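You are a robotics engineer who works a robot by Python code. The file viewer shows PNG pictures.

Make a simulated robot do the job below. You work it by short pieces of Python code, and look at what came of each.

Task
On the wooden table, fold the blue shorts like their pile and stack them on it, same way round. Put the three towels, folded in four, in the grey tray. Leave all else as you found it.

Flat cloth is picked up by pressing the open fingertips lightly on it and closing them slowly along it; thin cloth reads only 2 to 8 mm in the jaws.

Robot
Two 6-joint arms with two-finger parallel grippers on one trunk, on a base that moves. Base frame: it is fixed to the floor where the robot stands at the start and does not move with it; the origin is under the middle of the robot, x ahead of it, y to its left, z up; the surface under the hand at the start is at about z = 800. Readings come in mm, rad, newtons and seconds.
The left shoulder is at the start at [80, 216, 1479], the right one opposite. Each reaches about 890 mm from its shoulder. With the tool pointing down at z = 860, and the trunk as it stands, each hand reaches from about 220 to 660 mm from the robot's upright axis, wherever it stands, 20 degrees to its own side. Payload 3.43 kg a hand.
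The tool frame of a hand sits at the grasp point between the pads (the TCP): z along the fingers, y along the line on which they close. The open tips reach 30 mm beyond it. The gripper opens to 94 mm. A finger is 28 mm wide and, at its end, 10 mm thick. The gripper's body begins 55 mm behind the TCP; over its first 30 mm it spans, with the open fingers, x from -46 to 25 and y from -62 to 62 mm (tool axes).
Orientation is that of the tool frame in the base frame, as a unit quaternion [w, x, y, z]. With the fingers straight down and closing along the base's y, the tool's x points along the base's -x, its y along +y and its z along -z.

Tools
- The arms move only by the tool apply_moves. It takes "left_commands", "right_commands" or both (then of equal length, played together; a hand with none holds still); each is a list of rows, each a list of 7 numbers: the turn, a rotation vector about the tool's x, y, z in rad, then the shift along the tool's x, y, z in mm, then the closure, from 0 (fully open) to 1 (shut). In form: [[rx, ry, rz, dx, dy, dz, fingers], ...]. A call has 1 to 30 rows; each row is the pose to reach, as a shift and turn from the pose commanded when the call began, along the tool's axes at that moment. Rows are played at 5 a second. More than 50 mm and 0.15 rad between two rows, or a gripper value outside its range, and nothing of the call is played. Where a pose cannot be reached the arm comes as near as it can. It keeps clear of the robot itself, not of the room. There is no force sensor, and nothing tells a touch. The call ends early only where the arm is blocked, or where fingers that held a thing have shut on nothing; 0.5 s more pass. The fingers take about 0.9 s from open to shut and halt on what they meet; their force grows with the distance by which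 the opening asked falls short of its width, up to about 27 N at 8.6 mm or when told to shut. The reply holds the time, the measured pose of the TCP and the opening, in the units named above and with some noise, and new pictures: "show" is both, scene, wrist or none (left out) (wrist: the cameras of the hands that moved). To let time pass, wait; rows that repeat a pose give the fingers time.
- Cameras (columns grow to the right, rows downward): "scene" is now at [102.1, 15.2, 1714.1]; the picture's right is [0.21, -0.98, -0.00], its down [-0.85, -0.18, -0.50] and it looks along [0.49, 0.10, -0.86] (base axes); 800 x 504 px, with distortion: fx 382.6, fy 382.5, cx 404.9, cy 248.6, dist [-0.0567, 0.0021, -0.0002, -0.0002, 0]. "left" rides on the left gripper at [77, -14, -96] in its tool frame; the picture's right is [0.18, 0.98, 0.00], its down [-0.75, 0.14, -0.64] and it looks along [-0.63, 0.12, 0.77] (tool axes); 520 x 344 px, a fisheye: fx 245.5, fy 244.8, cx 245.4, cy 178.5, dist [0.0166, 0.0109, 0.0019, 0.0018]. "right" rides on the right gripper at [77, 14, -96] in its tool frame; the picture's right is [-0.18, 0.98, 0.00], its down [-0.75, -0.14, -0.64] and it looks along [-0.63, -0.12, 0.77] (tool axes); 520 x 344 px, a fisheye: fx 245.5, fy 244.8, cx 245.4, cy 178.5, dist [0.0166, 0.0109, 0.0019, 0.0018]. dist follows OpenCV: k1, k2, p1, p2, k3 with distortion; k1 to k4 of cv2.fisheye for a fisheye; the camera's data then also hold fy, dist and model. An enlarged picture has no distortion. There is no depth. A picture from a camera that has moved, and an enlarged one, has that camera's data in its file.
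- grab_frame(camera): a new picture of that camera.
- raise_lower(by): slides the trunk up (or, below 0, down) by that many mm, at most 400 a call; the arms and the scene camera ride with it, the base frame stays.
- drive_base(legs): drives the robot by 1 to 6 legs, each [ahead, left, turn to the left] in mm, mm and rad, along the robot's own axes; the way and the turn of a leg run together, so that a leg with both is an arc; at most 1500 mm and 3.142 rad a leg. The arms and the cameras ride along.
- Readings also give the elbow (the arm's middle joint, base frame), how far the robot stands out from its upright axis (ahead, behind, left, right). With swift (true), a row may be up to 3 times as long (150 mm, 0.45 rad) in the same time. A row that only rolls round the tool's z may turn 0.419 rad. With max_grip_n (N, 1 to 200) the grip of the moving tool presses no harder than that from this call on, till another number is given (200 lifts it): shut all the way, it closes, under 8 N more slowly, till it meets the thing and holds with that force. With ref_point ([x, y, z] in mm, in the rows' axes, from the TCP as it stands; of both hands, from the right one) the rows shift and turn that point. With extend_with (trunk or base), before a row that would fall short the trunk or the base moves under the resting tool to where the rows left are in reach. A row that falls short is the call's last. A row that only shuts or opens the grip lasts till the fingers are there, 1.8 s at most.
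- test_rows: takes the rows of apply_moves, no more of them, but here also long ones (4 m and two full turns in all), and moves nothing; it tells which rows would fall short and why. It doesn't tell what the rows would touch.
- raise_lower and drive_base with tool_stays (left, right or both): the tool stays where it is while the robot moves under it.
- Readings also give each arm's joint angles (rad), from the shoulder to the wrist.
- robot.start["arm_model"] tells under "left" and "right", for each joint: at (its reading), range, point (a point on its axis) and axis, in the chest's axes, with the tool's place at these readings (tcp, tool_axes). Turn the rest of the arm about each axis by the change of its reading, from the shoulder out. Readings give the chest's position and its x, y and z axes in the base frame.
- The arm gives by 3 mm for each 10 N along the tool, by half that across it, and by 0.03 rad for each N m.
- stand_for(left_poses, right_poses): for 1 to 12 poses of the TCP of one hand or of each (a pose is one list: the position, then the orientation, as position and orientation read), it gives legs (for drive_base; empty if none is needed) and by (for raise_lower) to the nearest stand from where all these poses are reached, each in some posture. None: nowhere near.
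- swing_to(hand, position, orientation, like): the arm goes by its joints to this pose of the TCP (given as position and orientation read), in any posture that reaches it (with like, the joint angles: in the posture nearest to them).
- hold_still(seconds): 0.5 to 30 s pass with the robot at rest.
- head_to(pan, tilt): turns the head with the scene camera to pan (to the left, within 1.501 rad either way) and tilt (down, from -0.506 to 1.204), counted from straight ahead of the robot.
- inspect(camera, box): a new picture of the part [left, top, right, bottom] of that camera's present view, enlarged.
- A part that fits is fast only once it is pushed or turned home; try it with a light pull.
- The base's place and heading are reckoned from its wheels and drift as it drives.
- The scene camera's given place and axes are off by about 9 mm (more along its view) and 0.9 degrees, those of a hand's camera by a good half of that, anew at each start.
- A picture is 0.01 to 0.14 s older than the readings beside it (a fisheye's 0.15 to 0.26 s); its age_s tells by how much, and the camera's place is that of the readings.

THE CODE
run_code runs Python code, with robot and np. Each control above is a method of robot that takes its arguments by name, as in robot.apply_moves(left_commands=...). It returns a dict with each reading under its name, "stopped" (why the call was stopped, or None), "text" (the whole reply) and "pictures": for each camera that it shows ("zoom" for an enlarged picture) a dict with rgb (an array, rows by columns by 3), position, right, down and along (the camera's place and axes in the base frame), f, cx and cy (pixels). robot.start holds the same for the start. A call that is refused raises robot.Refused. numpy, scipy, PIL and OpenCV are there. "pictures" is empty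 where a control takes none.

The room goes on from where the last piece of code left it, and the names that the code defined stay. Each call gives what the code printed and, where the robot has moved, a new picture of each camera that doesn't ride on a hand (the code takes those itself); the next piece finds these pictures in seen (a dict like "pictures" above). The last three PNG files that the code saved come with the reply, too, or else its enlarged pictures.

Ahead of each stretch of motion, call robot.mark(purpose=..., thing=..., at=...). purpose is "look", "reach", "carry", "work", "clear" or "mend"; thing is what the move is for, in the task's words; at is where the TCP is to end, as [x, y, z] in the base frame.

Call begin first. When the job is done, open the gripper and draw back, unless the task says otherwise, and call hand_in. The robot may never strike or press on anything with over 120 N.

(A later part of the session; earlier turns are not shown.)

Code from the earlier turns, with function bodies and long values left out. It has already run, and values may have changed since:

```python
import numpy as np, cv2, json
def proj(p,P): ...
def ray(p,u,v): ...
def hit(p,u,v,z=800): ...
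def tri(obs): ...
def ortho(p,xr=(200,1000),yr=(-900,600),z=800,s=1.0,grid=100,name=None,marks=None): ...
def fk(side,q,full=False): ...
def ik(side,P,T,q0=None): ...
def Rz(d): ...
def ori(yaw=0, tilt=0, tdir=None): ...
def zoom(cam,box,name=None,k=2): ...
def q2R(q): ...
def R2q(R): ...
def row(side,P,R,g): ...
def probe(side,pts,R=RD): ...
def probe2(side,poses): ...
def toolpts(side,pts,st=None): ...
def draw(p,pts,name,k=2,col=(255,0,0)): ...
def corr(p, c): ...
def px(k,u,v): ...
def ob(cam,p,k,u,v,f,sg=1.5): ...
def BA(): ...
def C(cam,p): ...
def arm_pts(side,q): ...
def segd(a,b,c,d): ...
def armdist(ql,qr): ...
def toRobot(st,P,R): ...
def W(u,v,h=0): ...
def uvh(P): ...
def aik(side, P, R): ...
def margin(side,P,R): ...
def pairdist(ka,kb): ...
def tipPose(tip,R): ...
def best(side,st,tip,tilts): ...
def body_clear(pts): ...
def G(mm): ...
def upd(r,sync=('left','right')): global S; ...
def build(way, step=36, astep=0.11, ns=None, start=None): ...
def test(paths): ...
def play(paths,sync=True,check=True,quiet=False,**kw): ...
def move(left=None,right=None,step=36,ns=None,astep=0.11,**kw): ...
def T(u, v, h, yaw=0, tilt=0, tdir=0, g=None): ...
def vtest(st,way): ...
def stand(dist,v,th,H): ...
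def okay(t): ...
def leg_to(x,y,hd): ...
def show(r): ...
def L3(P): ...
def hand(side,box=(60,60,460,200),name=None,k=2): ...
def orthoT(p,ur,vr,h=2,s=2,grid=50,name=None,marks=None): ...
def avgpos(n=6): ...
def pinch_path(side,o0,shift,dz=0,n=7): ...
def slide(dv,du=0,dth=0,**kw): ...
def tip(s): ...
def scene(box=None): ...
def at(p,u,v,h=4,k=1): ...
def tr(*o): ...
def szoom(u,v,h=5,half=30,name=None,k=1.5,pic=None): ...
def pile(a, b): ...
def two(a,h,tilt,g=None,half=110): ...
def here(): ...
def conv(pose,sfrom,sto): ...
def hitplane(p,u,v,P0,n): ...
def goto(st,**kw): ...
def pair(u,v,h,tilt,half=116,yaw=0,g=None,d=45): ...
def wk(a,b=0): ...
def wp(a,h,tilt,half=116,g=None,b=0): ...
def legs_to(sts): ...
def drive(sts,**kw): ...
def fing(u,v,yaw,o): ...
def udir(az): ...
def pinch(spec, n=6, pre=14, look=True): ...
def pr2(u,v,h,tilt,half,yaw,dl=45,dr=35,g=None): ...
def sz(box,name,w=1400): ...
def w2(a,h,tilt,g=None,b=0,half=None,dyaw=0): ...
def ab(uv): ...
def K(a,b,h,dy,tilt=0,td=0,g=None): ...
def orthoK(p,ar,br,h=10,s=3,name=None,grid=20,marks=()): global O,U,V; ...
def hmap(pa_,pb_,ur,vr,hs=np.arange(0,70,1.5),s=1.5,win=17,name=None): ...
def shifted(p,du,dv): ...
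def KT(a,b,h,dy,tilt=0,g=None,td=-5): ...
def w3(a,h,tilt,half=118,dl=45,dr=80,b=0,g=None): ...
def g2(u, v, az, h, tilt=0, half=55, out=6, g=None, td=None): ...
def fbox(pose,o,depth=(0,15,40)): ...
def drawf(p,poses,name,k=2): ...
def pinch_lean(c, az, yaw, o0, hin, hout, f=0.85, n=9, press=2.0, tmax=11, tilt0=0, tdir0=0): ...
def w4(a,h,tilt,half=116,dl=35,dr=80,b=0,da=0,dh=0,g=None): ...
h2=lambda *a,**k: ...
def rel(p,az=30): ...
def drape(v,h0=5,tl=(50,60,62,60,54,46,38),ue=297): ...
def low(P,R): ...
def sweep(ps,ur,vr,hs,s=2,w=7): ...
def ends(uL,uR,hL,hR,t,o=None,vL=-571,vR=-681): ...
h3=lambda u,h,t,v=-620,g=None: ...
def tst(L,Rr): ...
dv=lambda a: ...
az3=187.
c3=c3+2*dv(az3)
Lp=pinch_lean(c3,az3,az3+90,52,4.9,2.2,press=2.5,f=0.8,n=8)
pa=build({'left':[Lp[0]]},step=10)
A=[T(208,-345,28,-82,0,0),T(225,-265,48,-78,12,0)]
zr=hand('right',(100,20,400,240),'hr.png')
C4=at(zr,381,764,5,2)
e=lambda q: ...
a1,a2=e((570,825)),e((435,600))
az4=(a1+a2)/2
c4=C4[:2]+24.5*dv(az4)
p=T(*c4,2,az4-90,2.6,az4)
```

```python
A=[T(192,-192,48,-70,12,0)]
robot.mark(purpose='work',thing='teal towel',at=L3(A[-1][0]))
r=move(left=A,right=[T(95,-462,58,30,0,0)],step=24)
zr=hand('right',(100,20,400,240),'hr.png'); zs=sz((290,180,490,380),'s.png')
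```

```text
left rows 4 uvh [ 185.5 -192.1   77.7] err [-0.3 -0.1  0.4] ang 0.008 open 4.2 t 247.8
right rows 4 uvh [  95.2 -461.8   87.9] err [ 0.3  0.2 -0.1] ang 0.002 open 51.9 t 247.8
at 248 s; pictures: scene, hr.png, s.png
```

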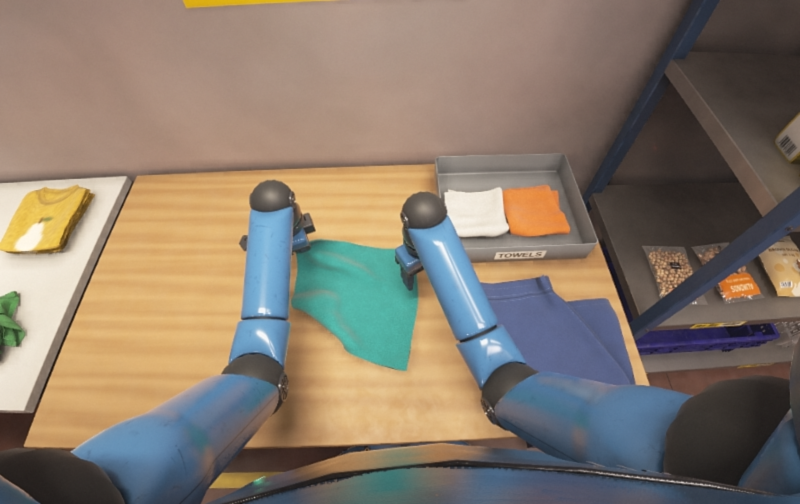

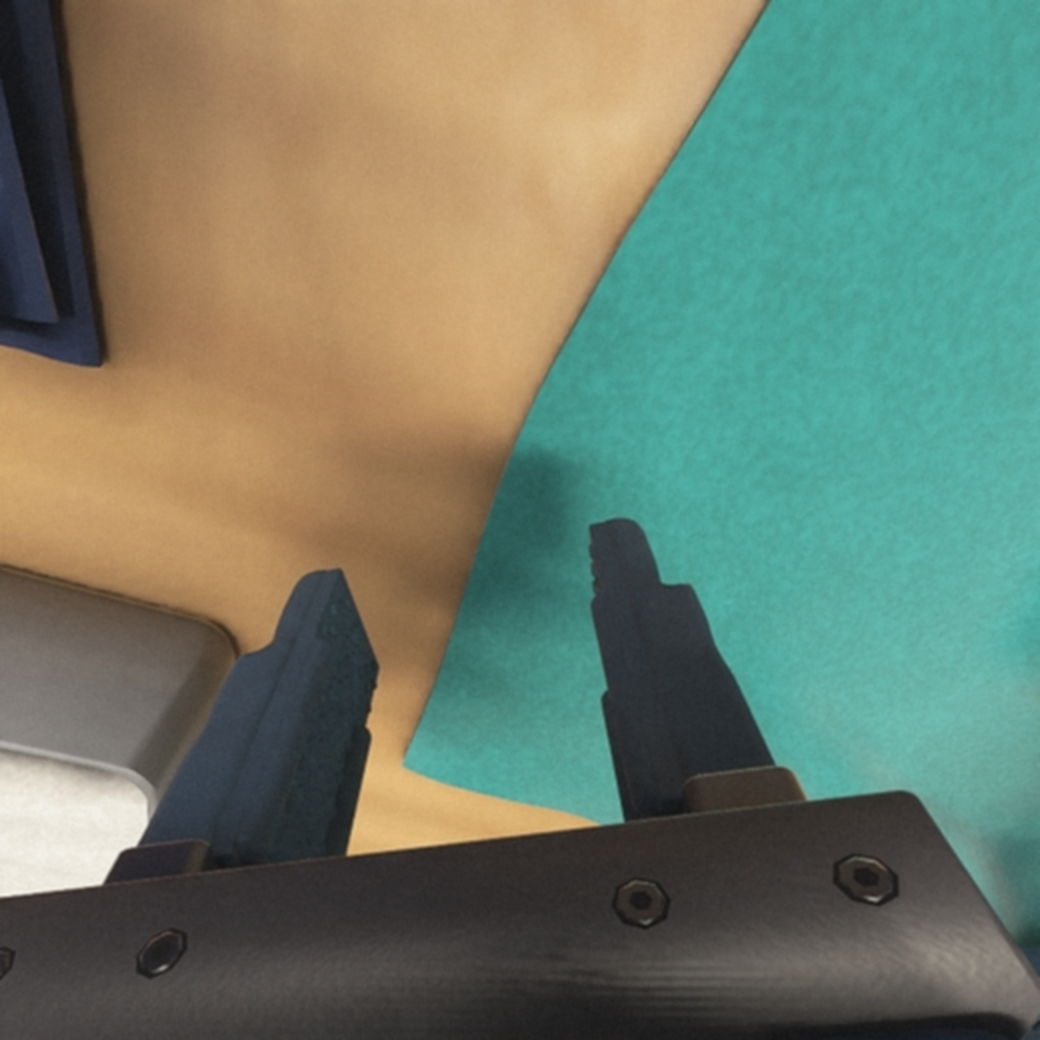

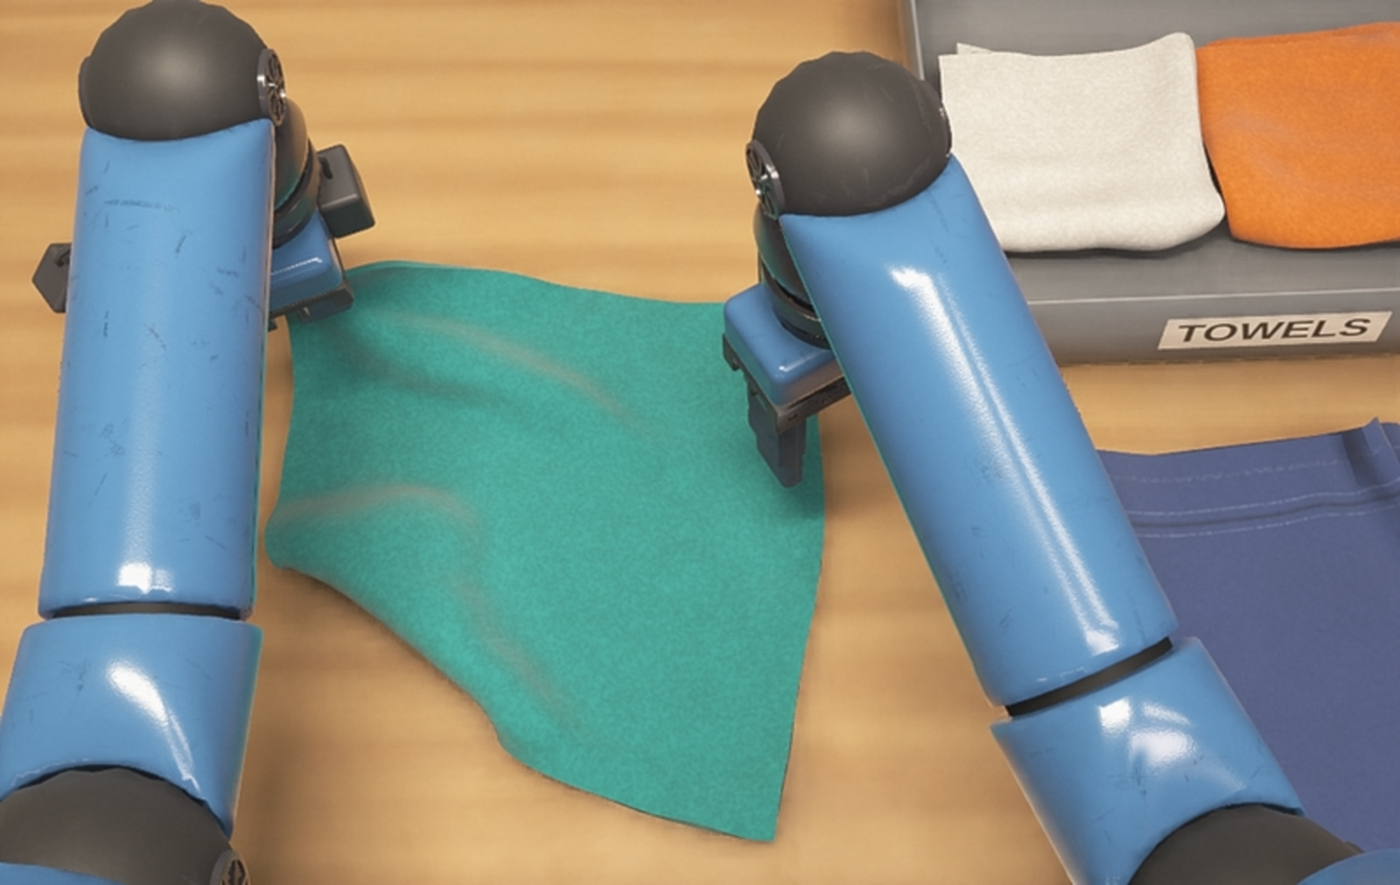

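```python
C4=at(zr,404,766,5,2); e=lambda q: np.degrees(np.arctan2(*(at(zr,*q,5,2)-C4)[1::-1]))
a1,a2=e((590,821))%360,e((460,600))%360; print(C4,a1,a2)
az4=(a1+a2)/2; c4=C4[:2]+24*dv(az4); print(az4,c4, np.round(fing(*c4,az4-90,52))[:,1].min())
robot.mark(purpose='reach',thing='teal towel',at=L3(T(*c4,2,az4-90,2.6,az4)[0]))
r=move(right=[T(c4[0]-20,c4[1]-4,42,az4-93,1,az4),T(*c4,20,az4-90,2.6,az4)],step=30,sync=False)
zr=hand('right',(150,70,350,230),None); drawf(zr,[(T(*c4,3,az4-90,2.6,az4),52)],'hr.png')
```

```text
[ 205. -457.    5.] 85.8150838748816 181.45021629093344
133.6326500829075 [ 188.43922955 -439.62930968] -475.0
right rows 4 uvh [ 189.9 -440.2   50.1] err [0.5 0.4 0.1] ang 0.005 open 51.9 t 249.0
at 249 s; pictures: scene, hr.png
```

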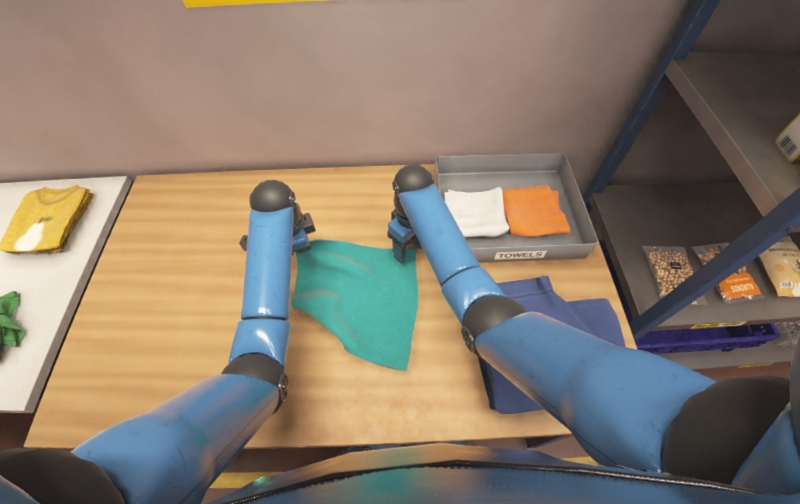

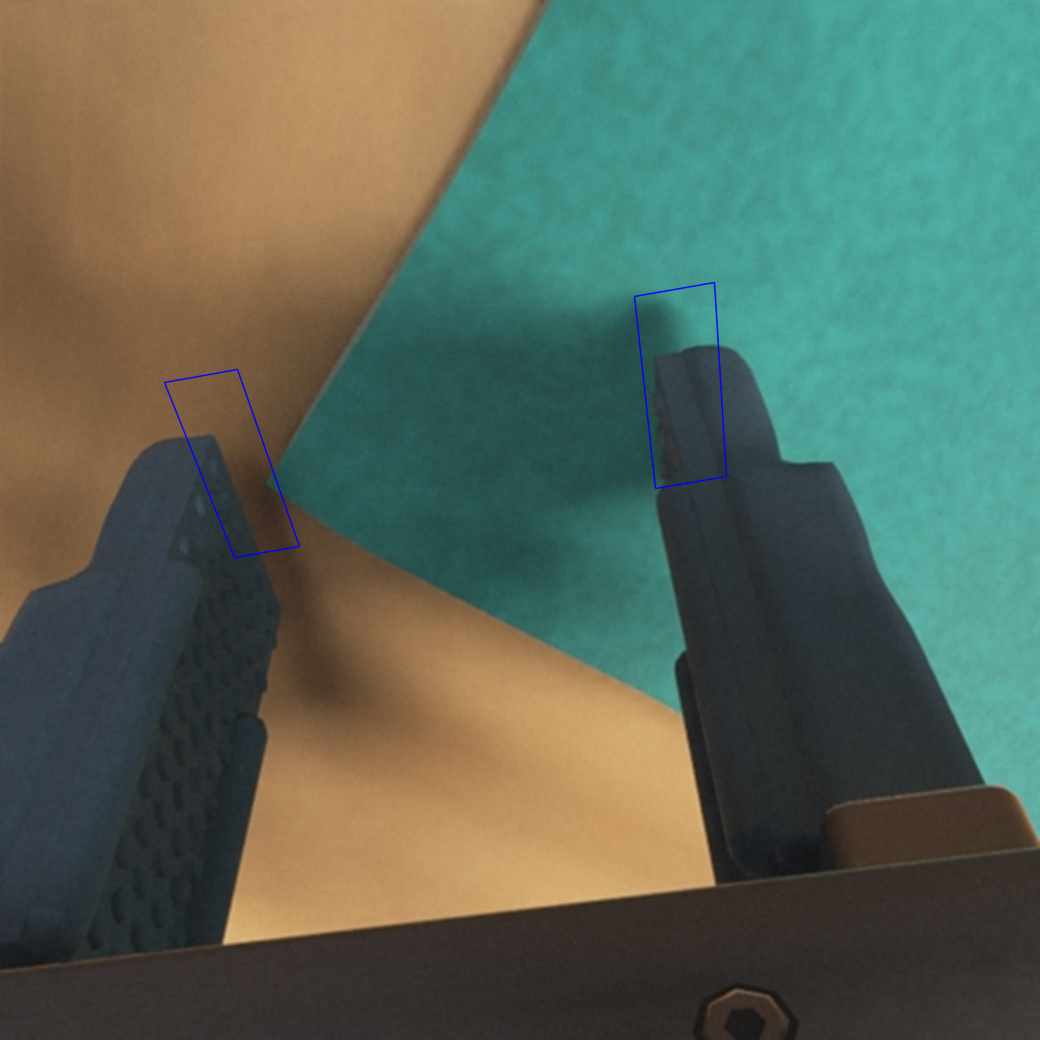

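```python
c4=c4-4*dv(az4)+2*dv(az4-90)
Lp=pinch_lean(c4,az4,az4-90,52,4.9,2.2,press=2.5,f=0.8,n=8)
pa=build({'right':[Lp[0]]},step=10)
pa['right']=[(p,R,G(52)) for p,R,g in pa['right']]+[Lp[0]]+Lp[1:]
r=play(pa,sync=False); print(tip('right'),np.linalg.norm(tip('right')-tip('left')))
zr=hand('right',(150,70,350,230),'hr.png')
```

```text
right rows 12 uvh [ 186.4 -432.9   34.1] err [1.1 0.5 3.5] ang 0.007 open 4.0 t 252.5
[ 183.2255373  -429.32749697    4.4904304 ] 241.34664703877343
at 253 s; pictures: scene, hr.png
```

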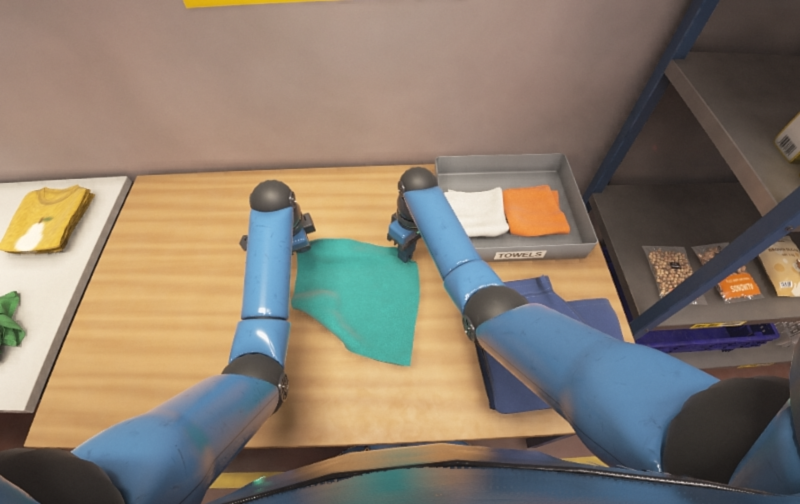

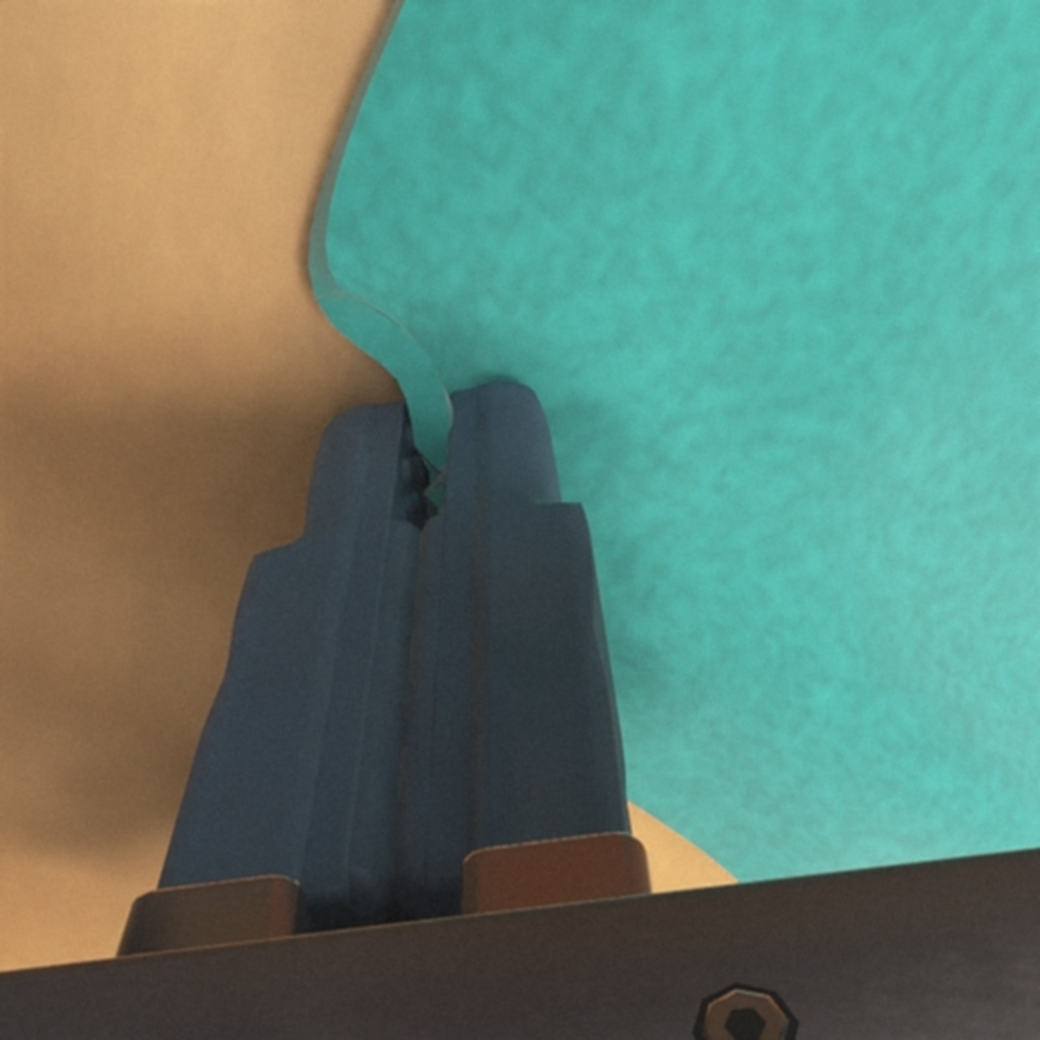

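```python
k=dict(dl=45,dr=45,half=120,b=10)
A=[(T(198,-200,100,-68,22,0),T(172,-438,85,38,18,0)),(T(215,-235,215,-70,38,-3),T(155,-467,215,28,38,-3)),w4(125,330,48,**k)]
way={'left':[a[0] for a in A],'right':[a[1] for a in A]}
pa=build(way,step=38); t=test(pa); print(okay(t),len(pa['left']))
print([round(np.linalg.norm(a[0]+30*a[1][:,2]-b[0]-30*b[1][:,2])) for a,b in zip(pa['left'],pa['right'])])
if okay(t):
    robot.mark(purpose='work',thing='teal towel',at=L3(A[-1][0][0]))
    r=play(pa)
    zl=hand('left',(0,0,520,344),'hl.png'); zr=hand('right',(0,0,520,344),'hr.png'); zs=sz((230,80,510,300),'s.png')
else: print(t)
```

```text
True 13
[243, 242, 241, 241, 240, 239, 239, 240, 240, 239, 239, 240, 240]
left rows 13 uvh [ 215.  -272.4  349.7] err [-1.   0.7 -0.4] ang 0.010 open 4.0 t 255.7
right rows 13 uvh [ 114.2 -490.4  350. ] err [-0.3  0.2 -0.1] ang 0.004 open 3.6 t 255.7
at 259 s; pictures: scene, hl.png, hr.png, s.png
```

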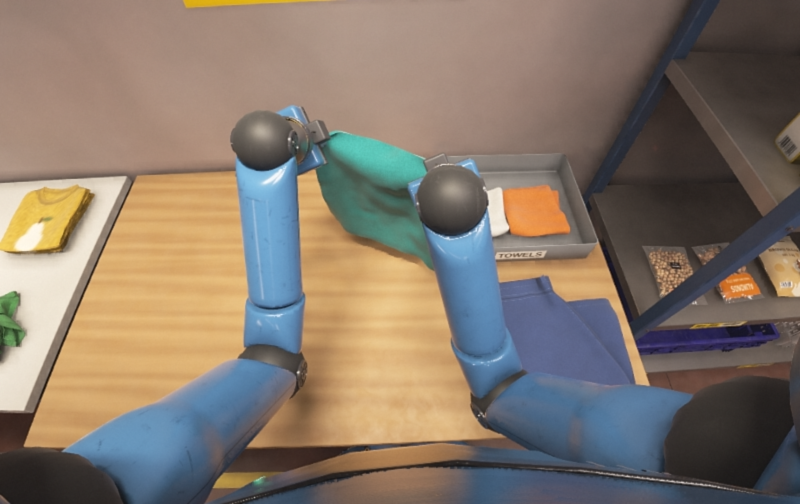

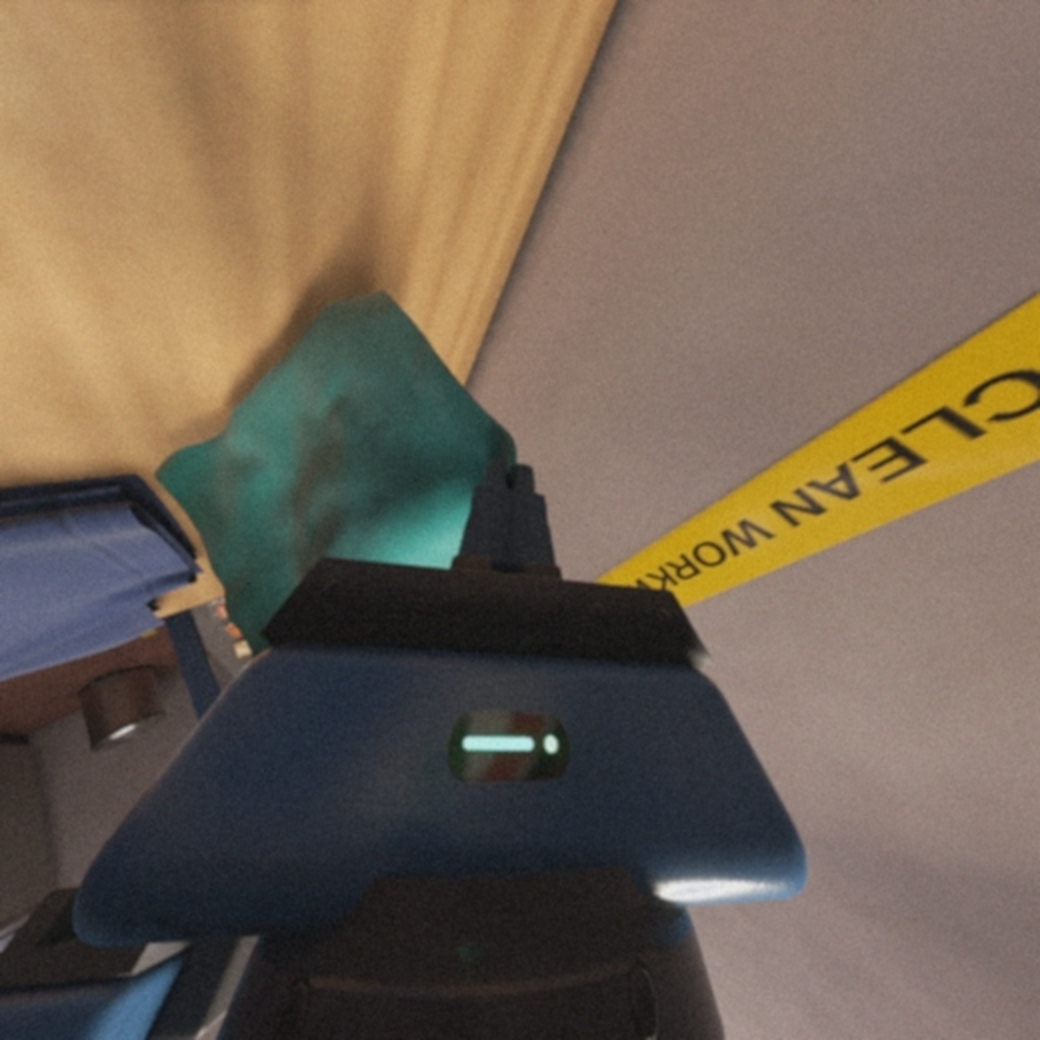

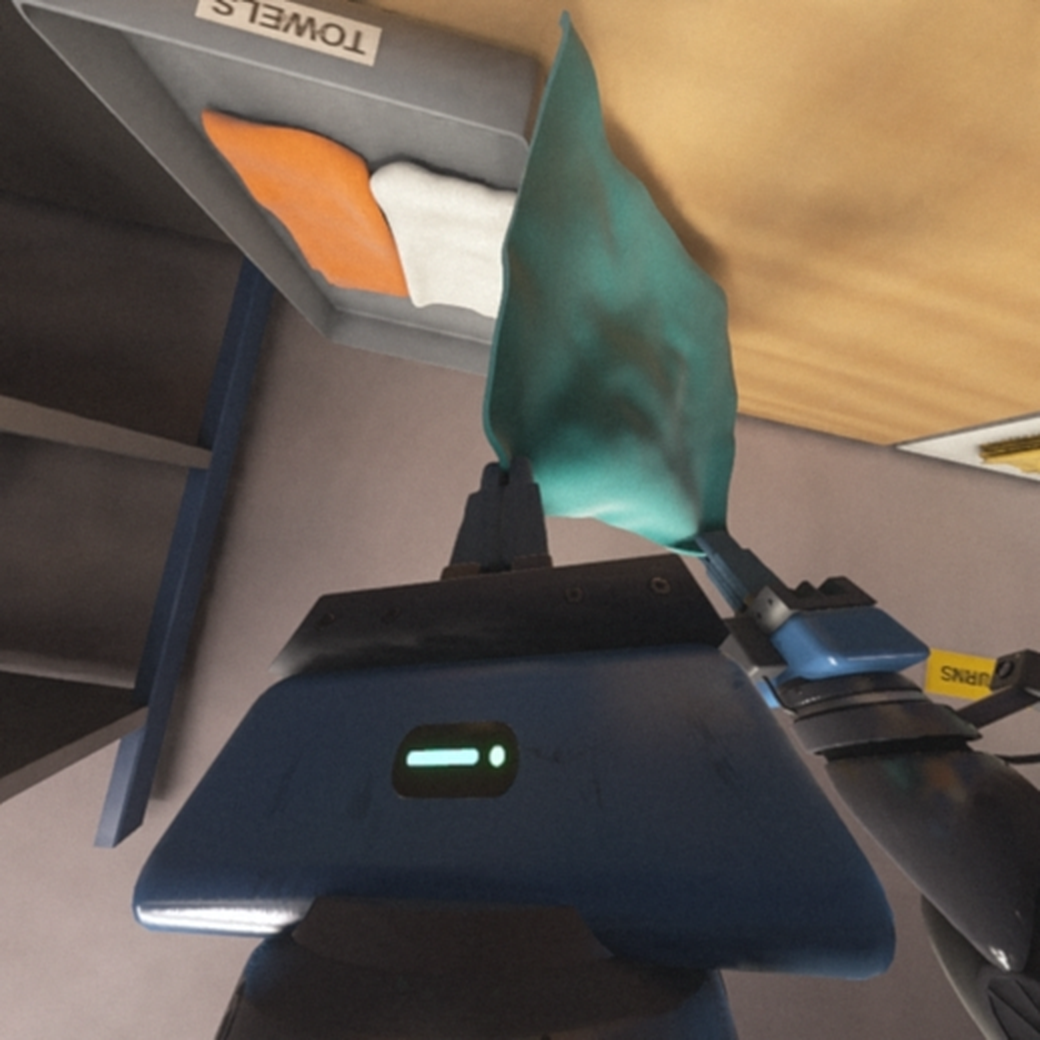

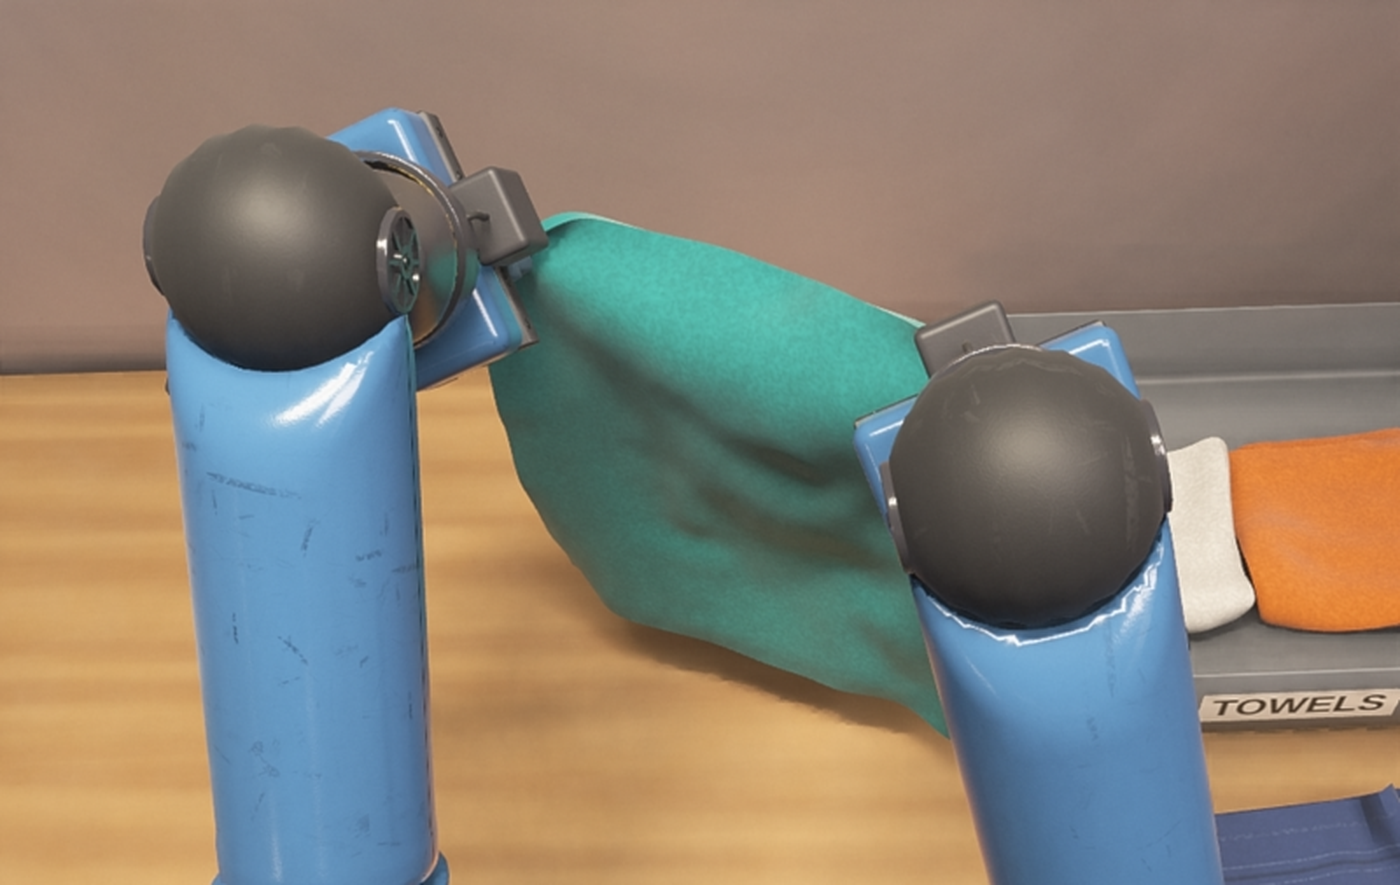

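```python
zl2=hand('left',(130,120,260,220),'hl.png'); zr2=hand('right',(300,80,400,240),'hr.png'); zs2=sz((305,170,385,250),'s.png')
p=tr((zl,2,157,473),(zr,2,566,12)); print(p,ab(p[0]))
p=tr((zl,2,328,305),(zr,2,723,291),(zs,1.75,615,612)); print(p,ab(p[0]))
p=tr((zl,2,385,292),(zs,1.75,522,482)); print(p,ab(p[0]))
```

```text
(array([ 114.3, -509.3,   68.5]), array([4., 4.])) [ 111.7 -134.7]
(array([ 237.2, -301.6,   56.9]), array([12.9,  3.2, 10.7])) [135.3 105.5]
(array([ 245.5, -255.5,  156.5]), array([0.8, 0.8])) [123.3 150.8]
at 260 s; pictures: hl.png, hr.png, s.png
```

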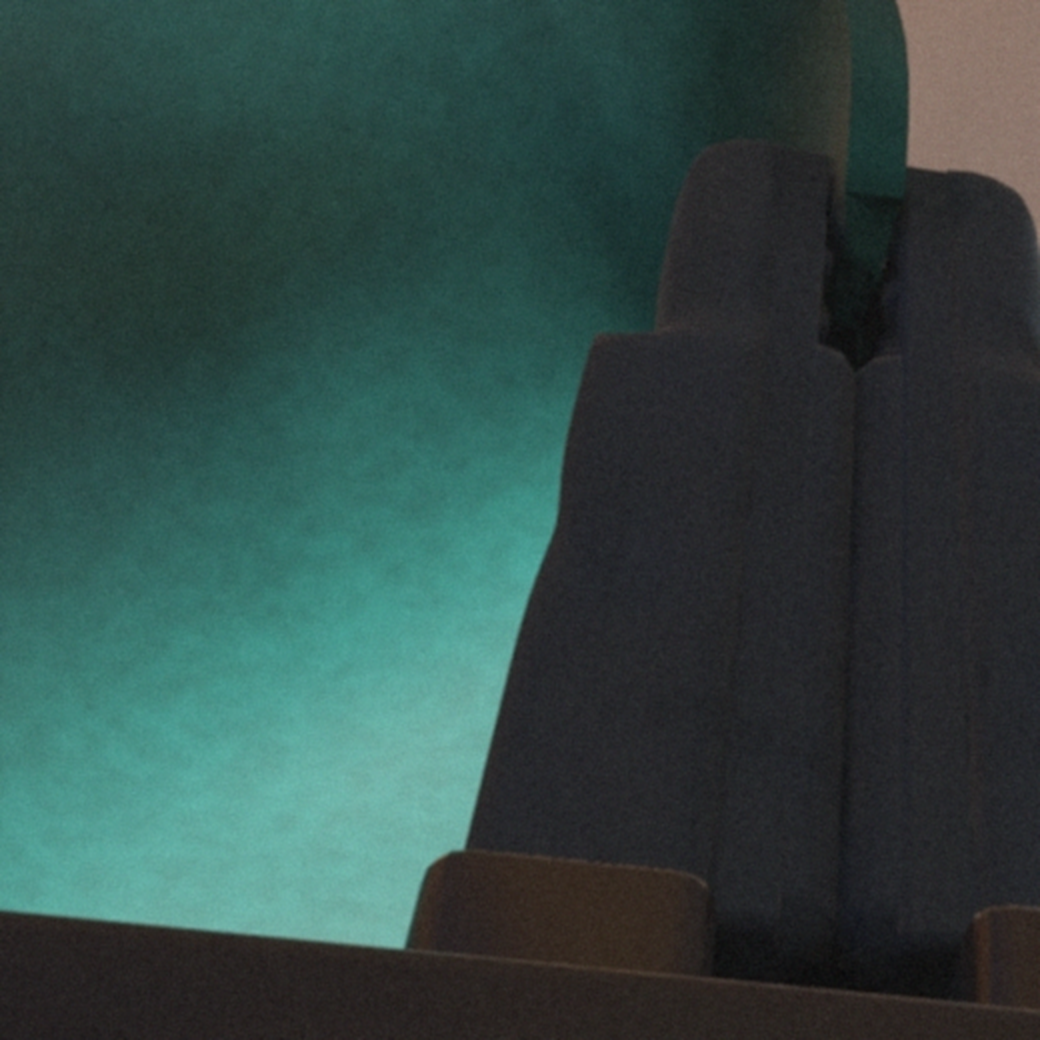

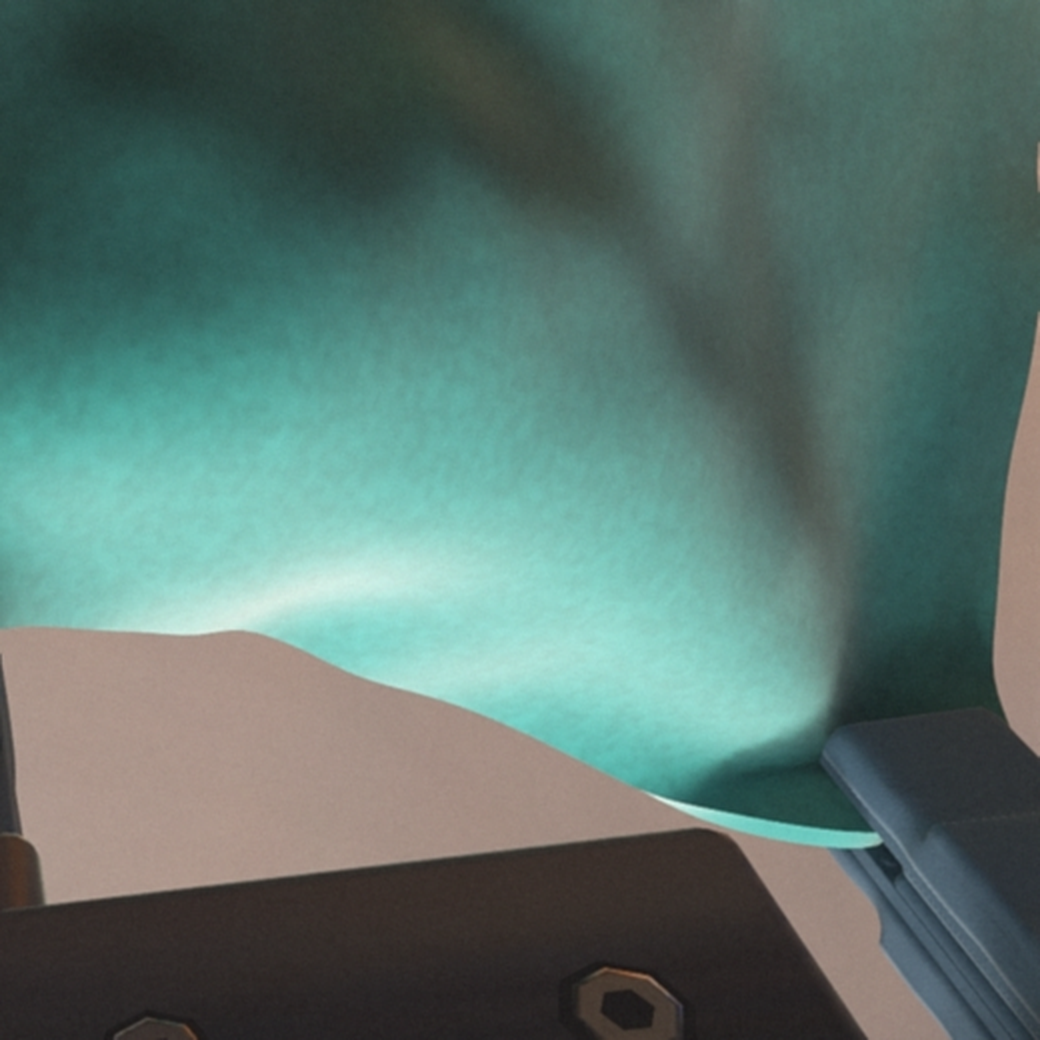

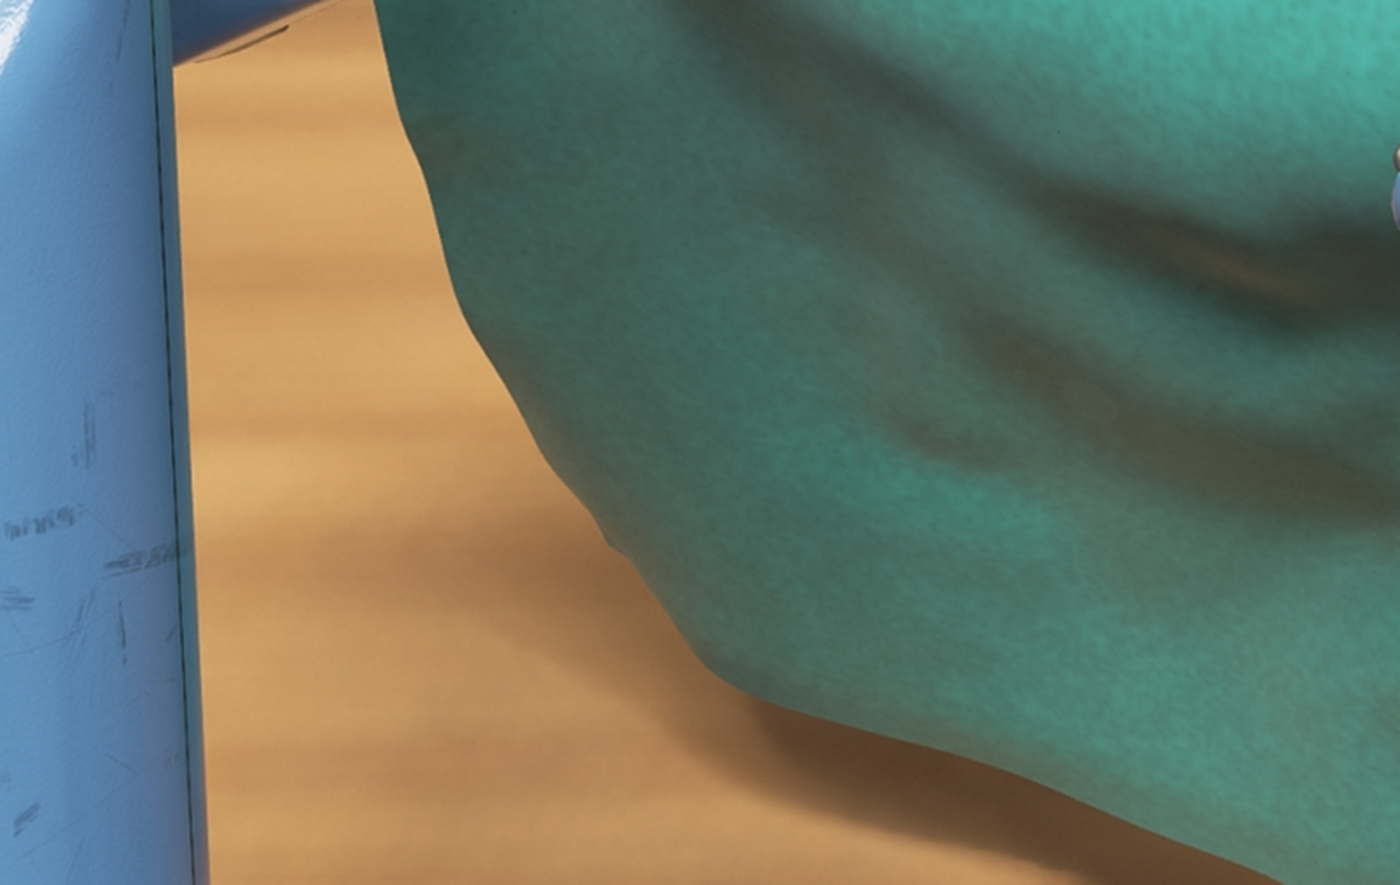

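```python
A=[w4(100,286,46,**k),w4(38,246,42,**k),w4(-38,192,36,**k),w4(-105,130,28,**k)]
way={'left':[a[0] for a in A],'right':[a[1] for a in A]}
pa=build(way,step=26); t=test(pa); print(okay(t),len(pa['left']))
if okay(t):
    robot.mark(purpose='work',thing='teal towel',at=L3(A[-1][0][0]))
    r=play(pa)
    zl=hand('left',(60,0,460,260),'hl.png'); zr=hand('right',(60,0,460,260),'hr.png'); zs=sz((270,220,490,380),'s.png')
else: print(t)
```

```text
True 13
left rows 13 uvh [  15.1 -175.4  157.9] err [-0.5  1.2  1.4] ang 0.007 open 4.0 t 264.0
right rows 13 uvh [ -85.6 -394.4  156.1] err [ 0.  -0.3 -0.4] ang 0.006 open 3.6 t 264.0
at 264 s; pictures: scene, hl.png, hr.png, s.png
```

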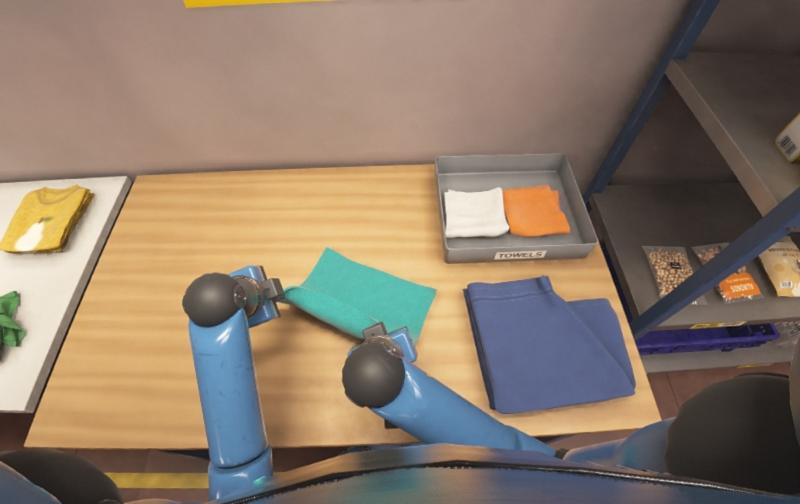

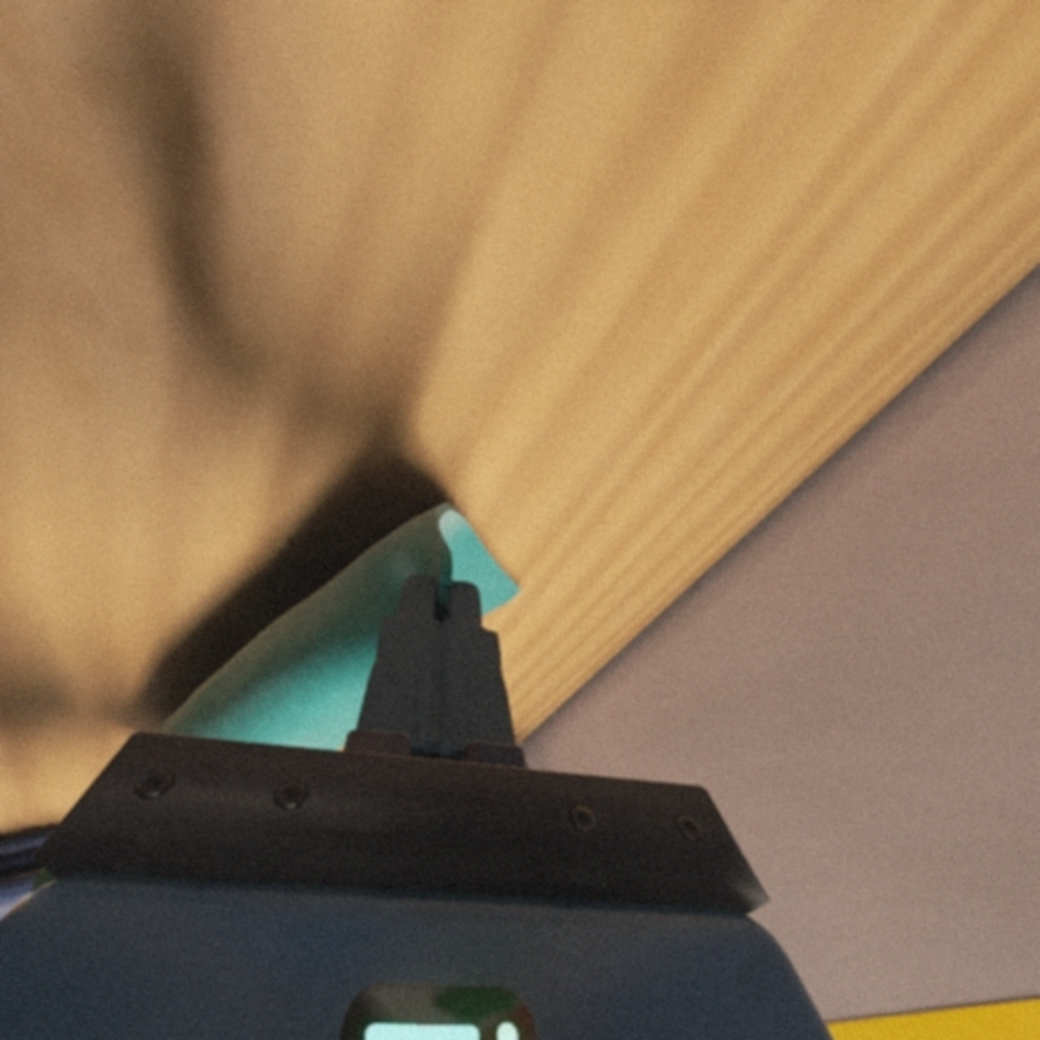

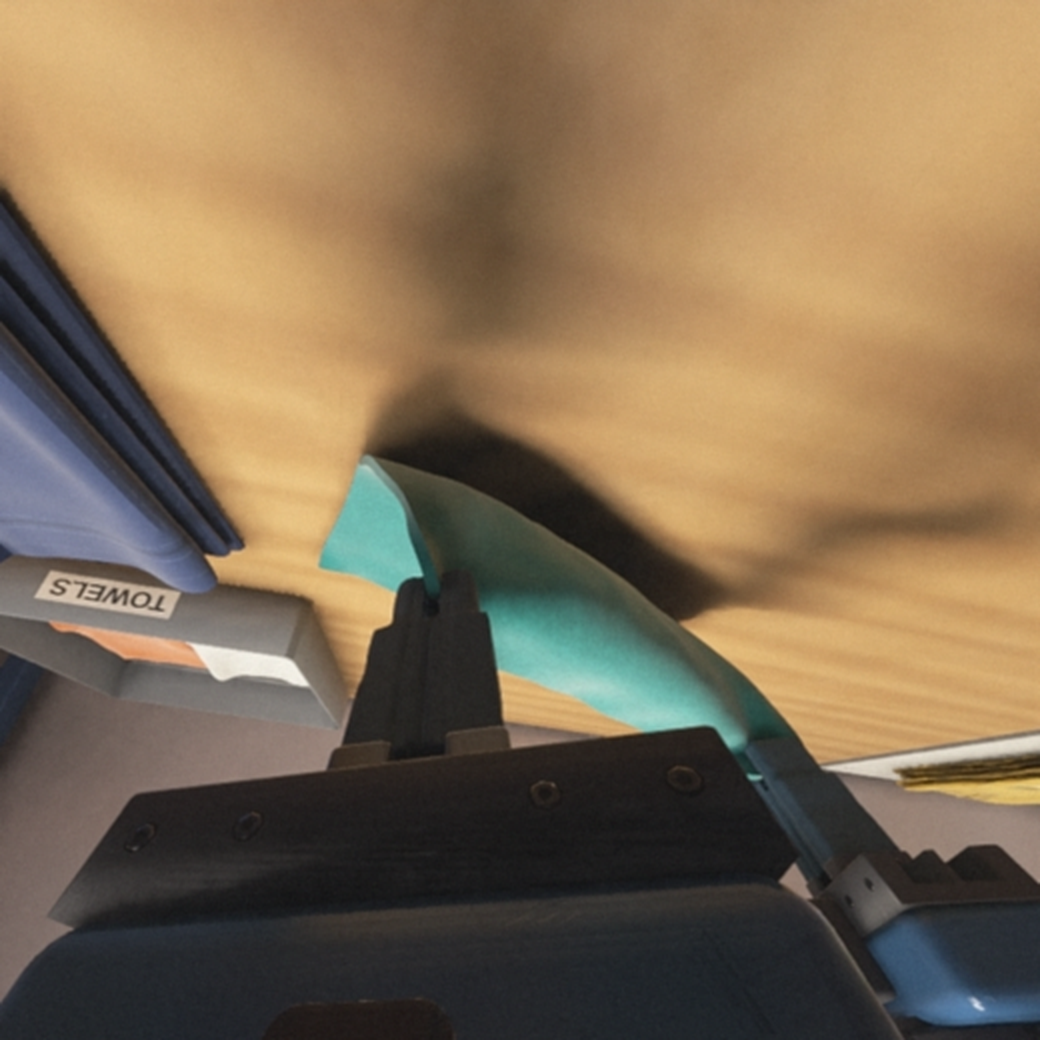

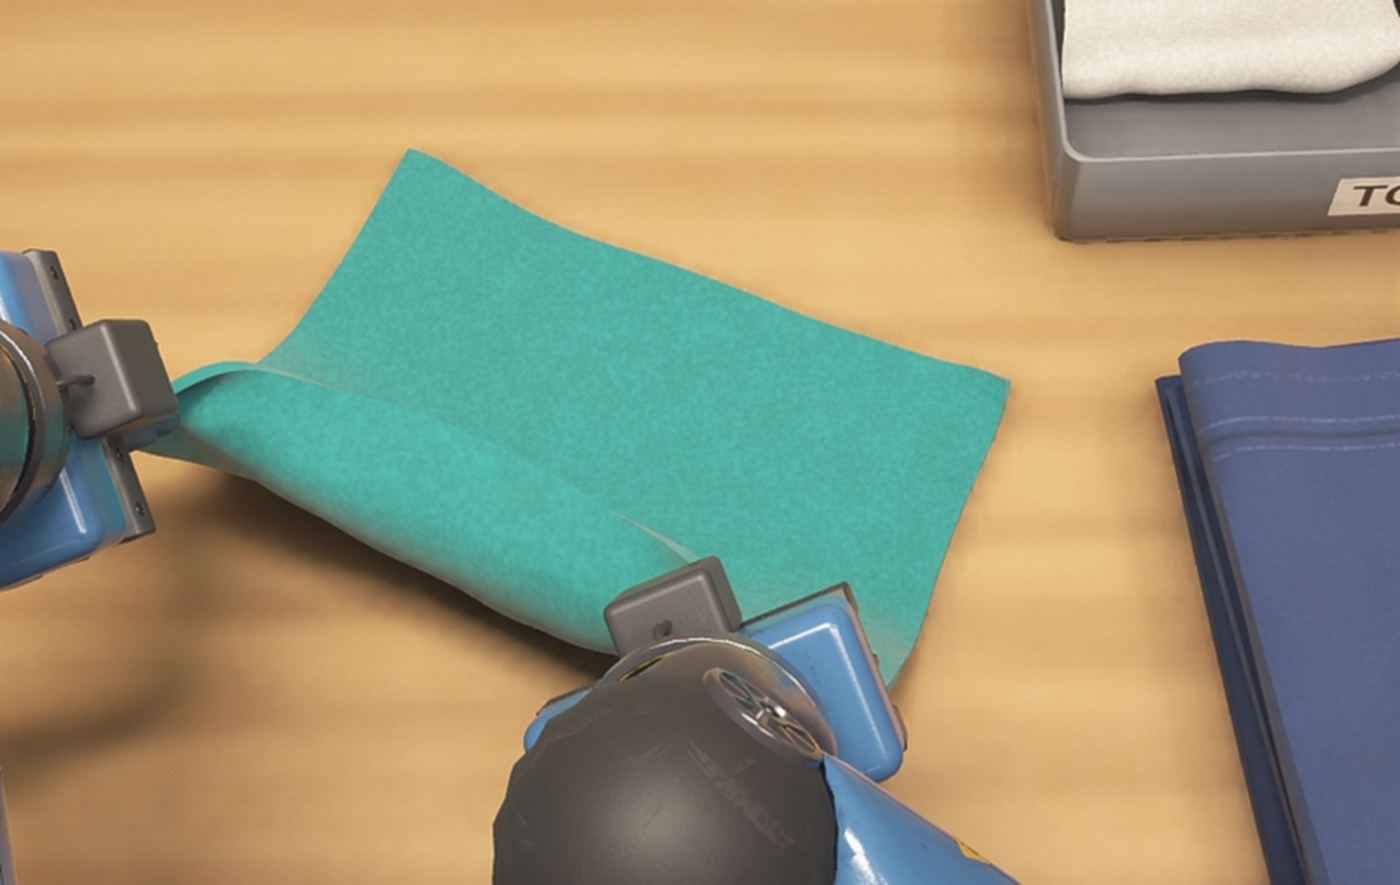

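```python
for q in [(410,149),(1010,380),(700,278),(300,325),(925,620)]: print(q,np.round(ab(at(zs,*q,6,1.75)[:2]),1))
print(ab(tip('left')[:2]),ab(tip('right')[:2]))
```

```text
(410, 149) [ 89.7 155.5]
(1010, 380) [  90.2 -136.7]
(700, 278) [82.5  5.4]
(300, 325) [ -7.4 153.2]
(925, 620) [ -21.4 -143.5]
[-106.1  130.9] [-104.7 -110.3]
at 264 s; pictures: none, as the robot has not moved
```

```python
A=[w4(-36,100,20,**k),w4(20,60,8,**k),w4(59,15,0,**k)]
way={'left':[a[0] for a in A],'right':[a[1] for a in A]}
robot.mark(purpose='work',thing='teal towel',at=L3(A[-1][0][0]))
r=move(**way,step=24)
zs=sz((280,220,480,380),'s.png',1400); zl=hand('left',(60,0,460,260),'hl.png'); zr=hand('right',(60,0,460,260),'hr.png')
```

```text
left rows 10 uvh [ 178.2 -247.5   45.3] err [-0.3 -0.3  0.3] ang 0.004 open 4.0 t 266.5
right rows 10 uvh [  77.4 -464.4   45.2] err [0.4 0.2 0.2] ang 0.004 open 3.6 t 266.5
at 266 s; pictures: scene, s.png, hl.png, hr.png
```

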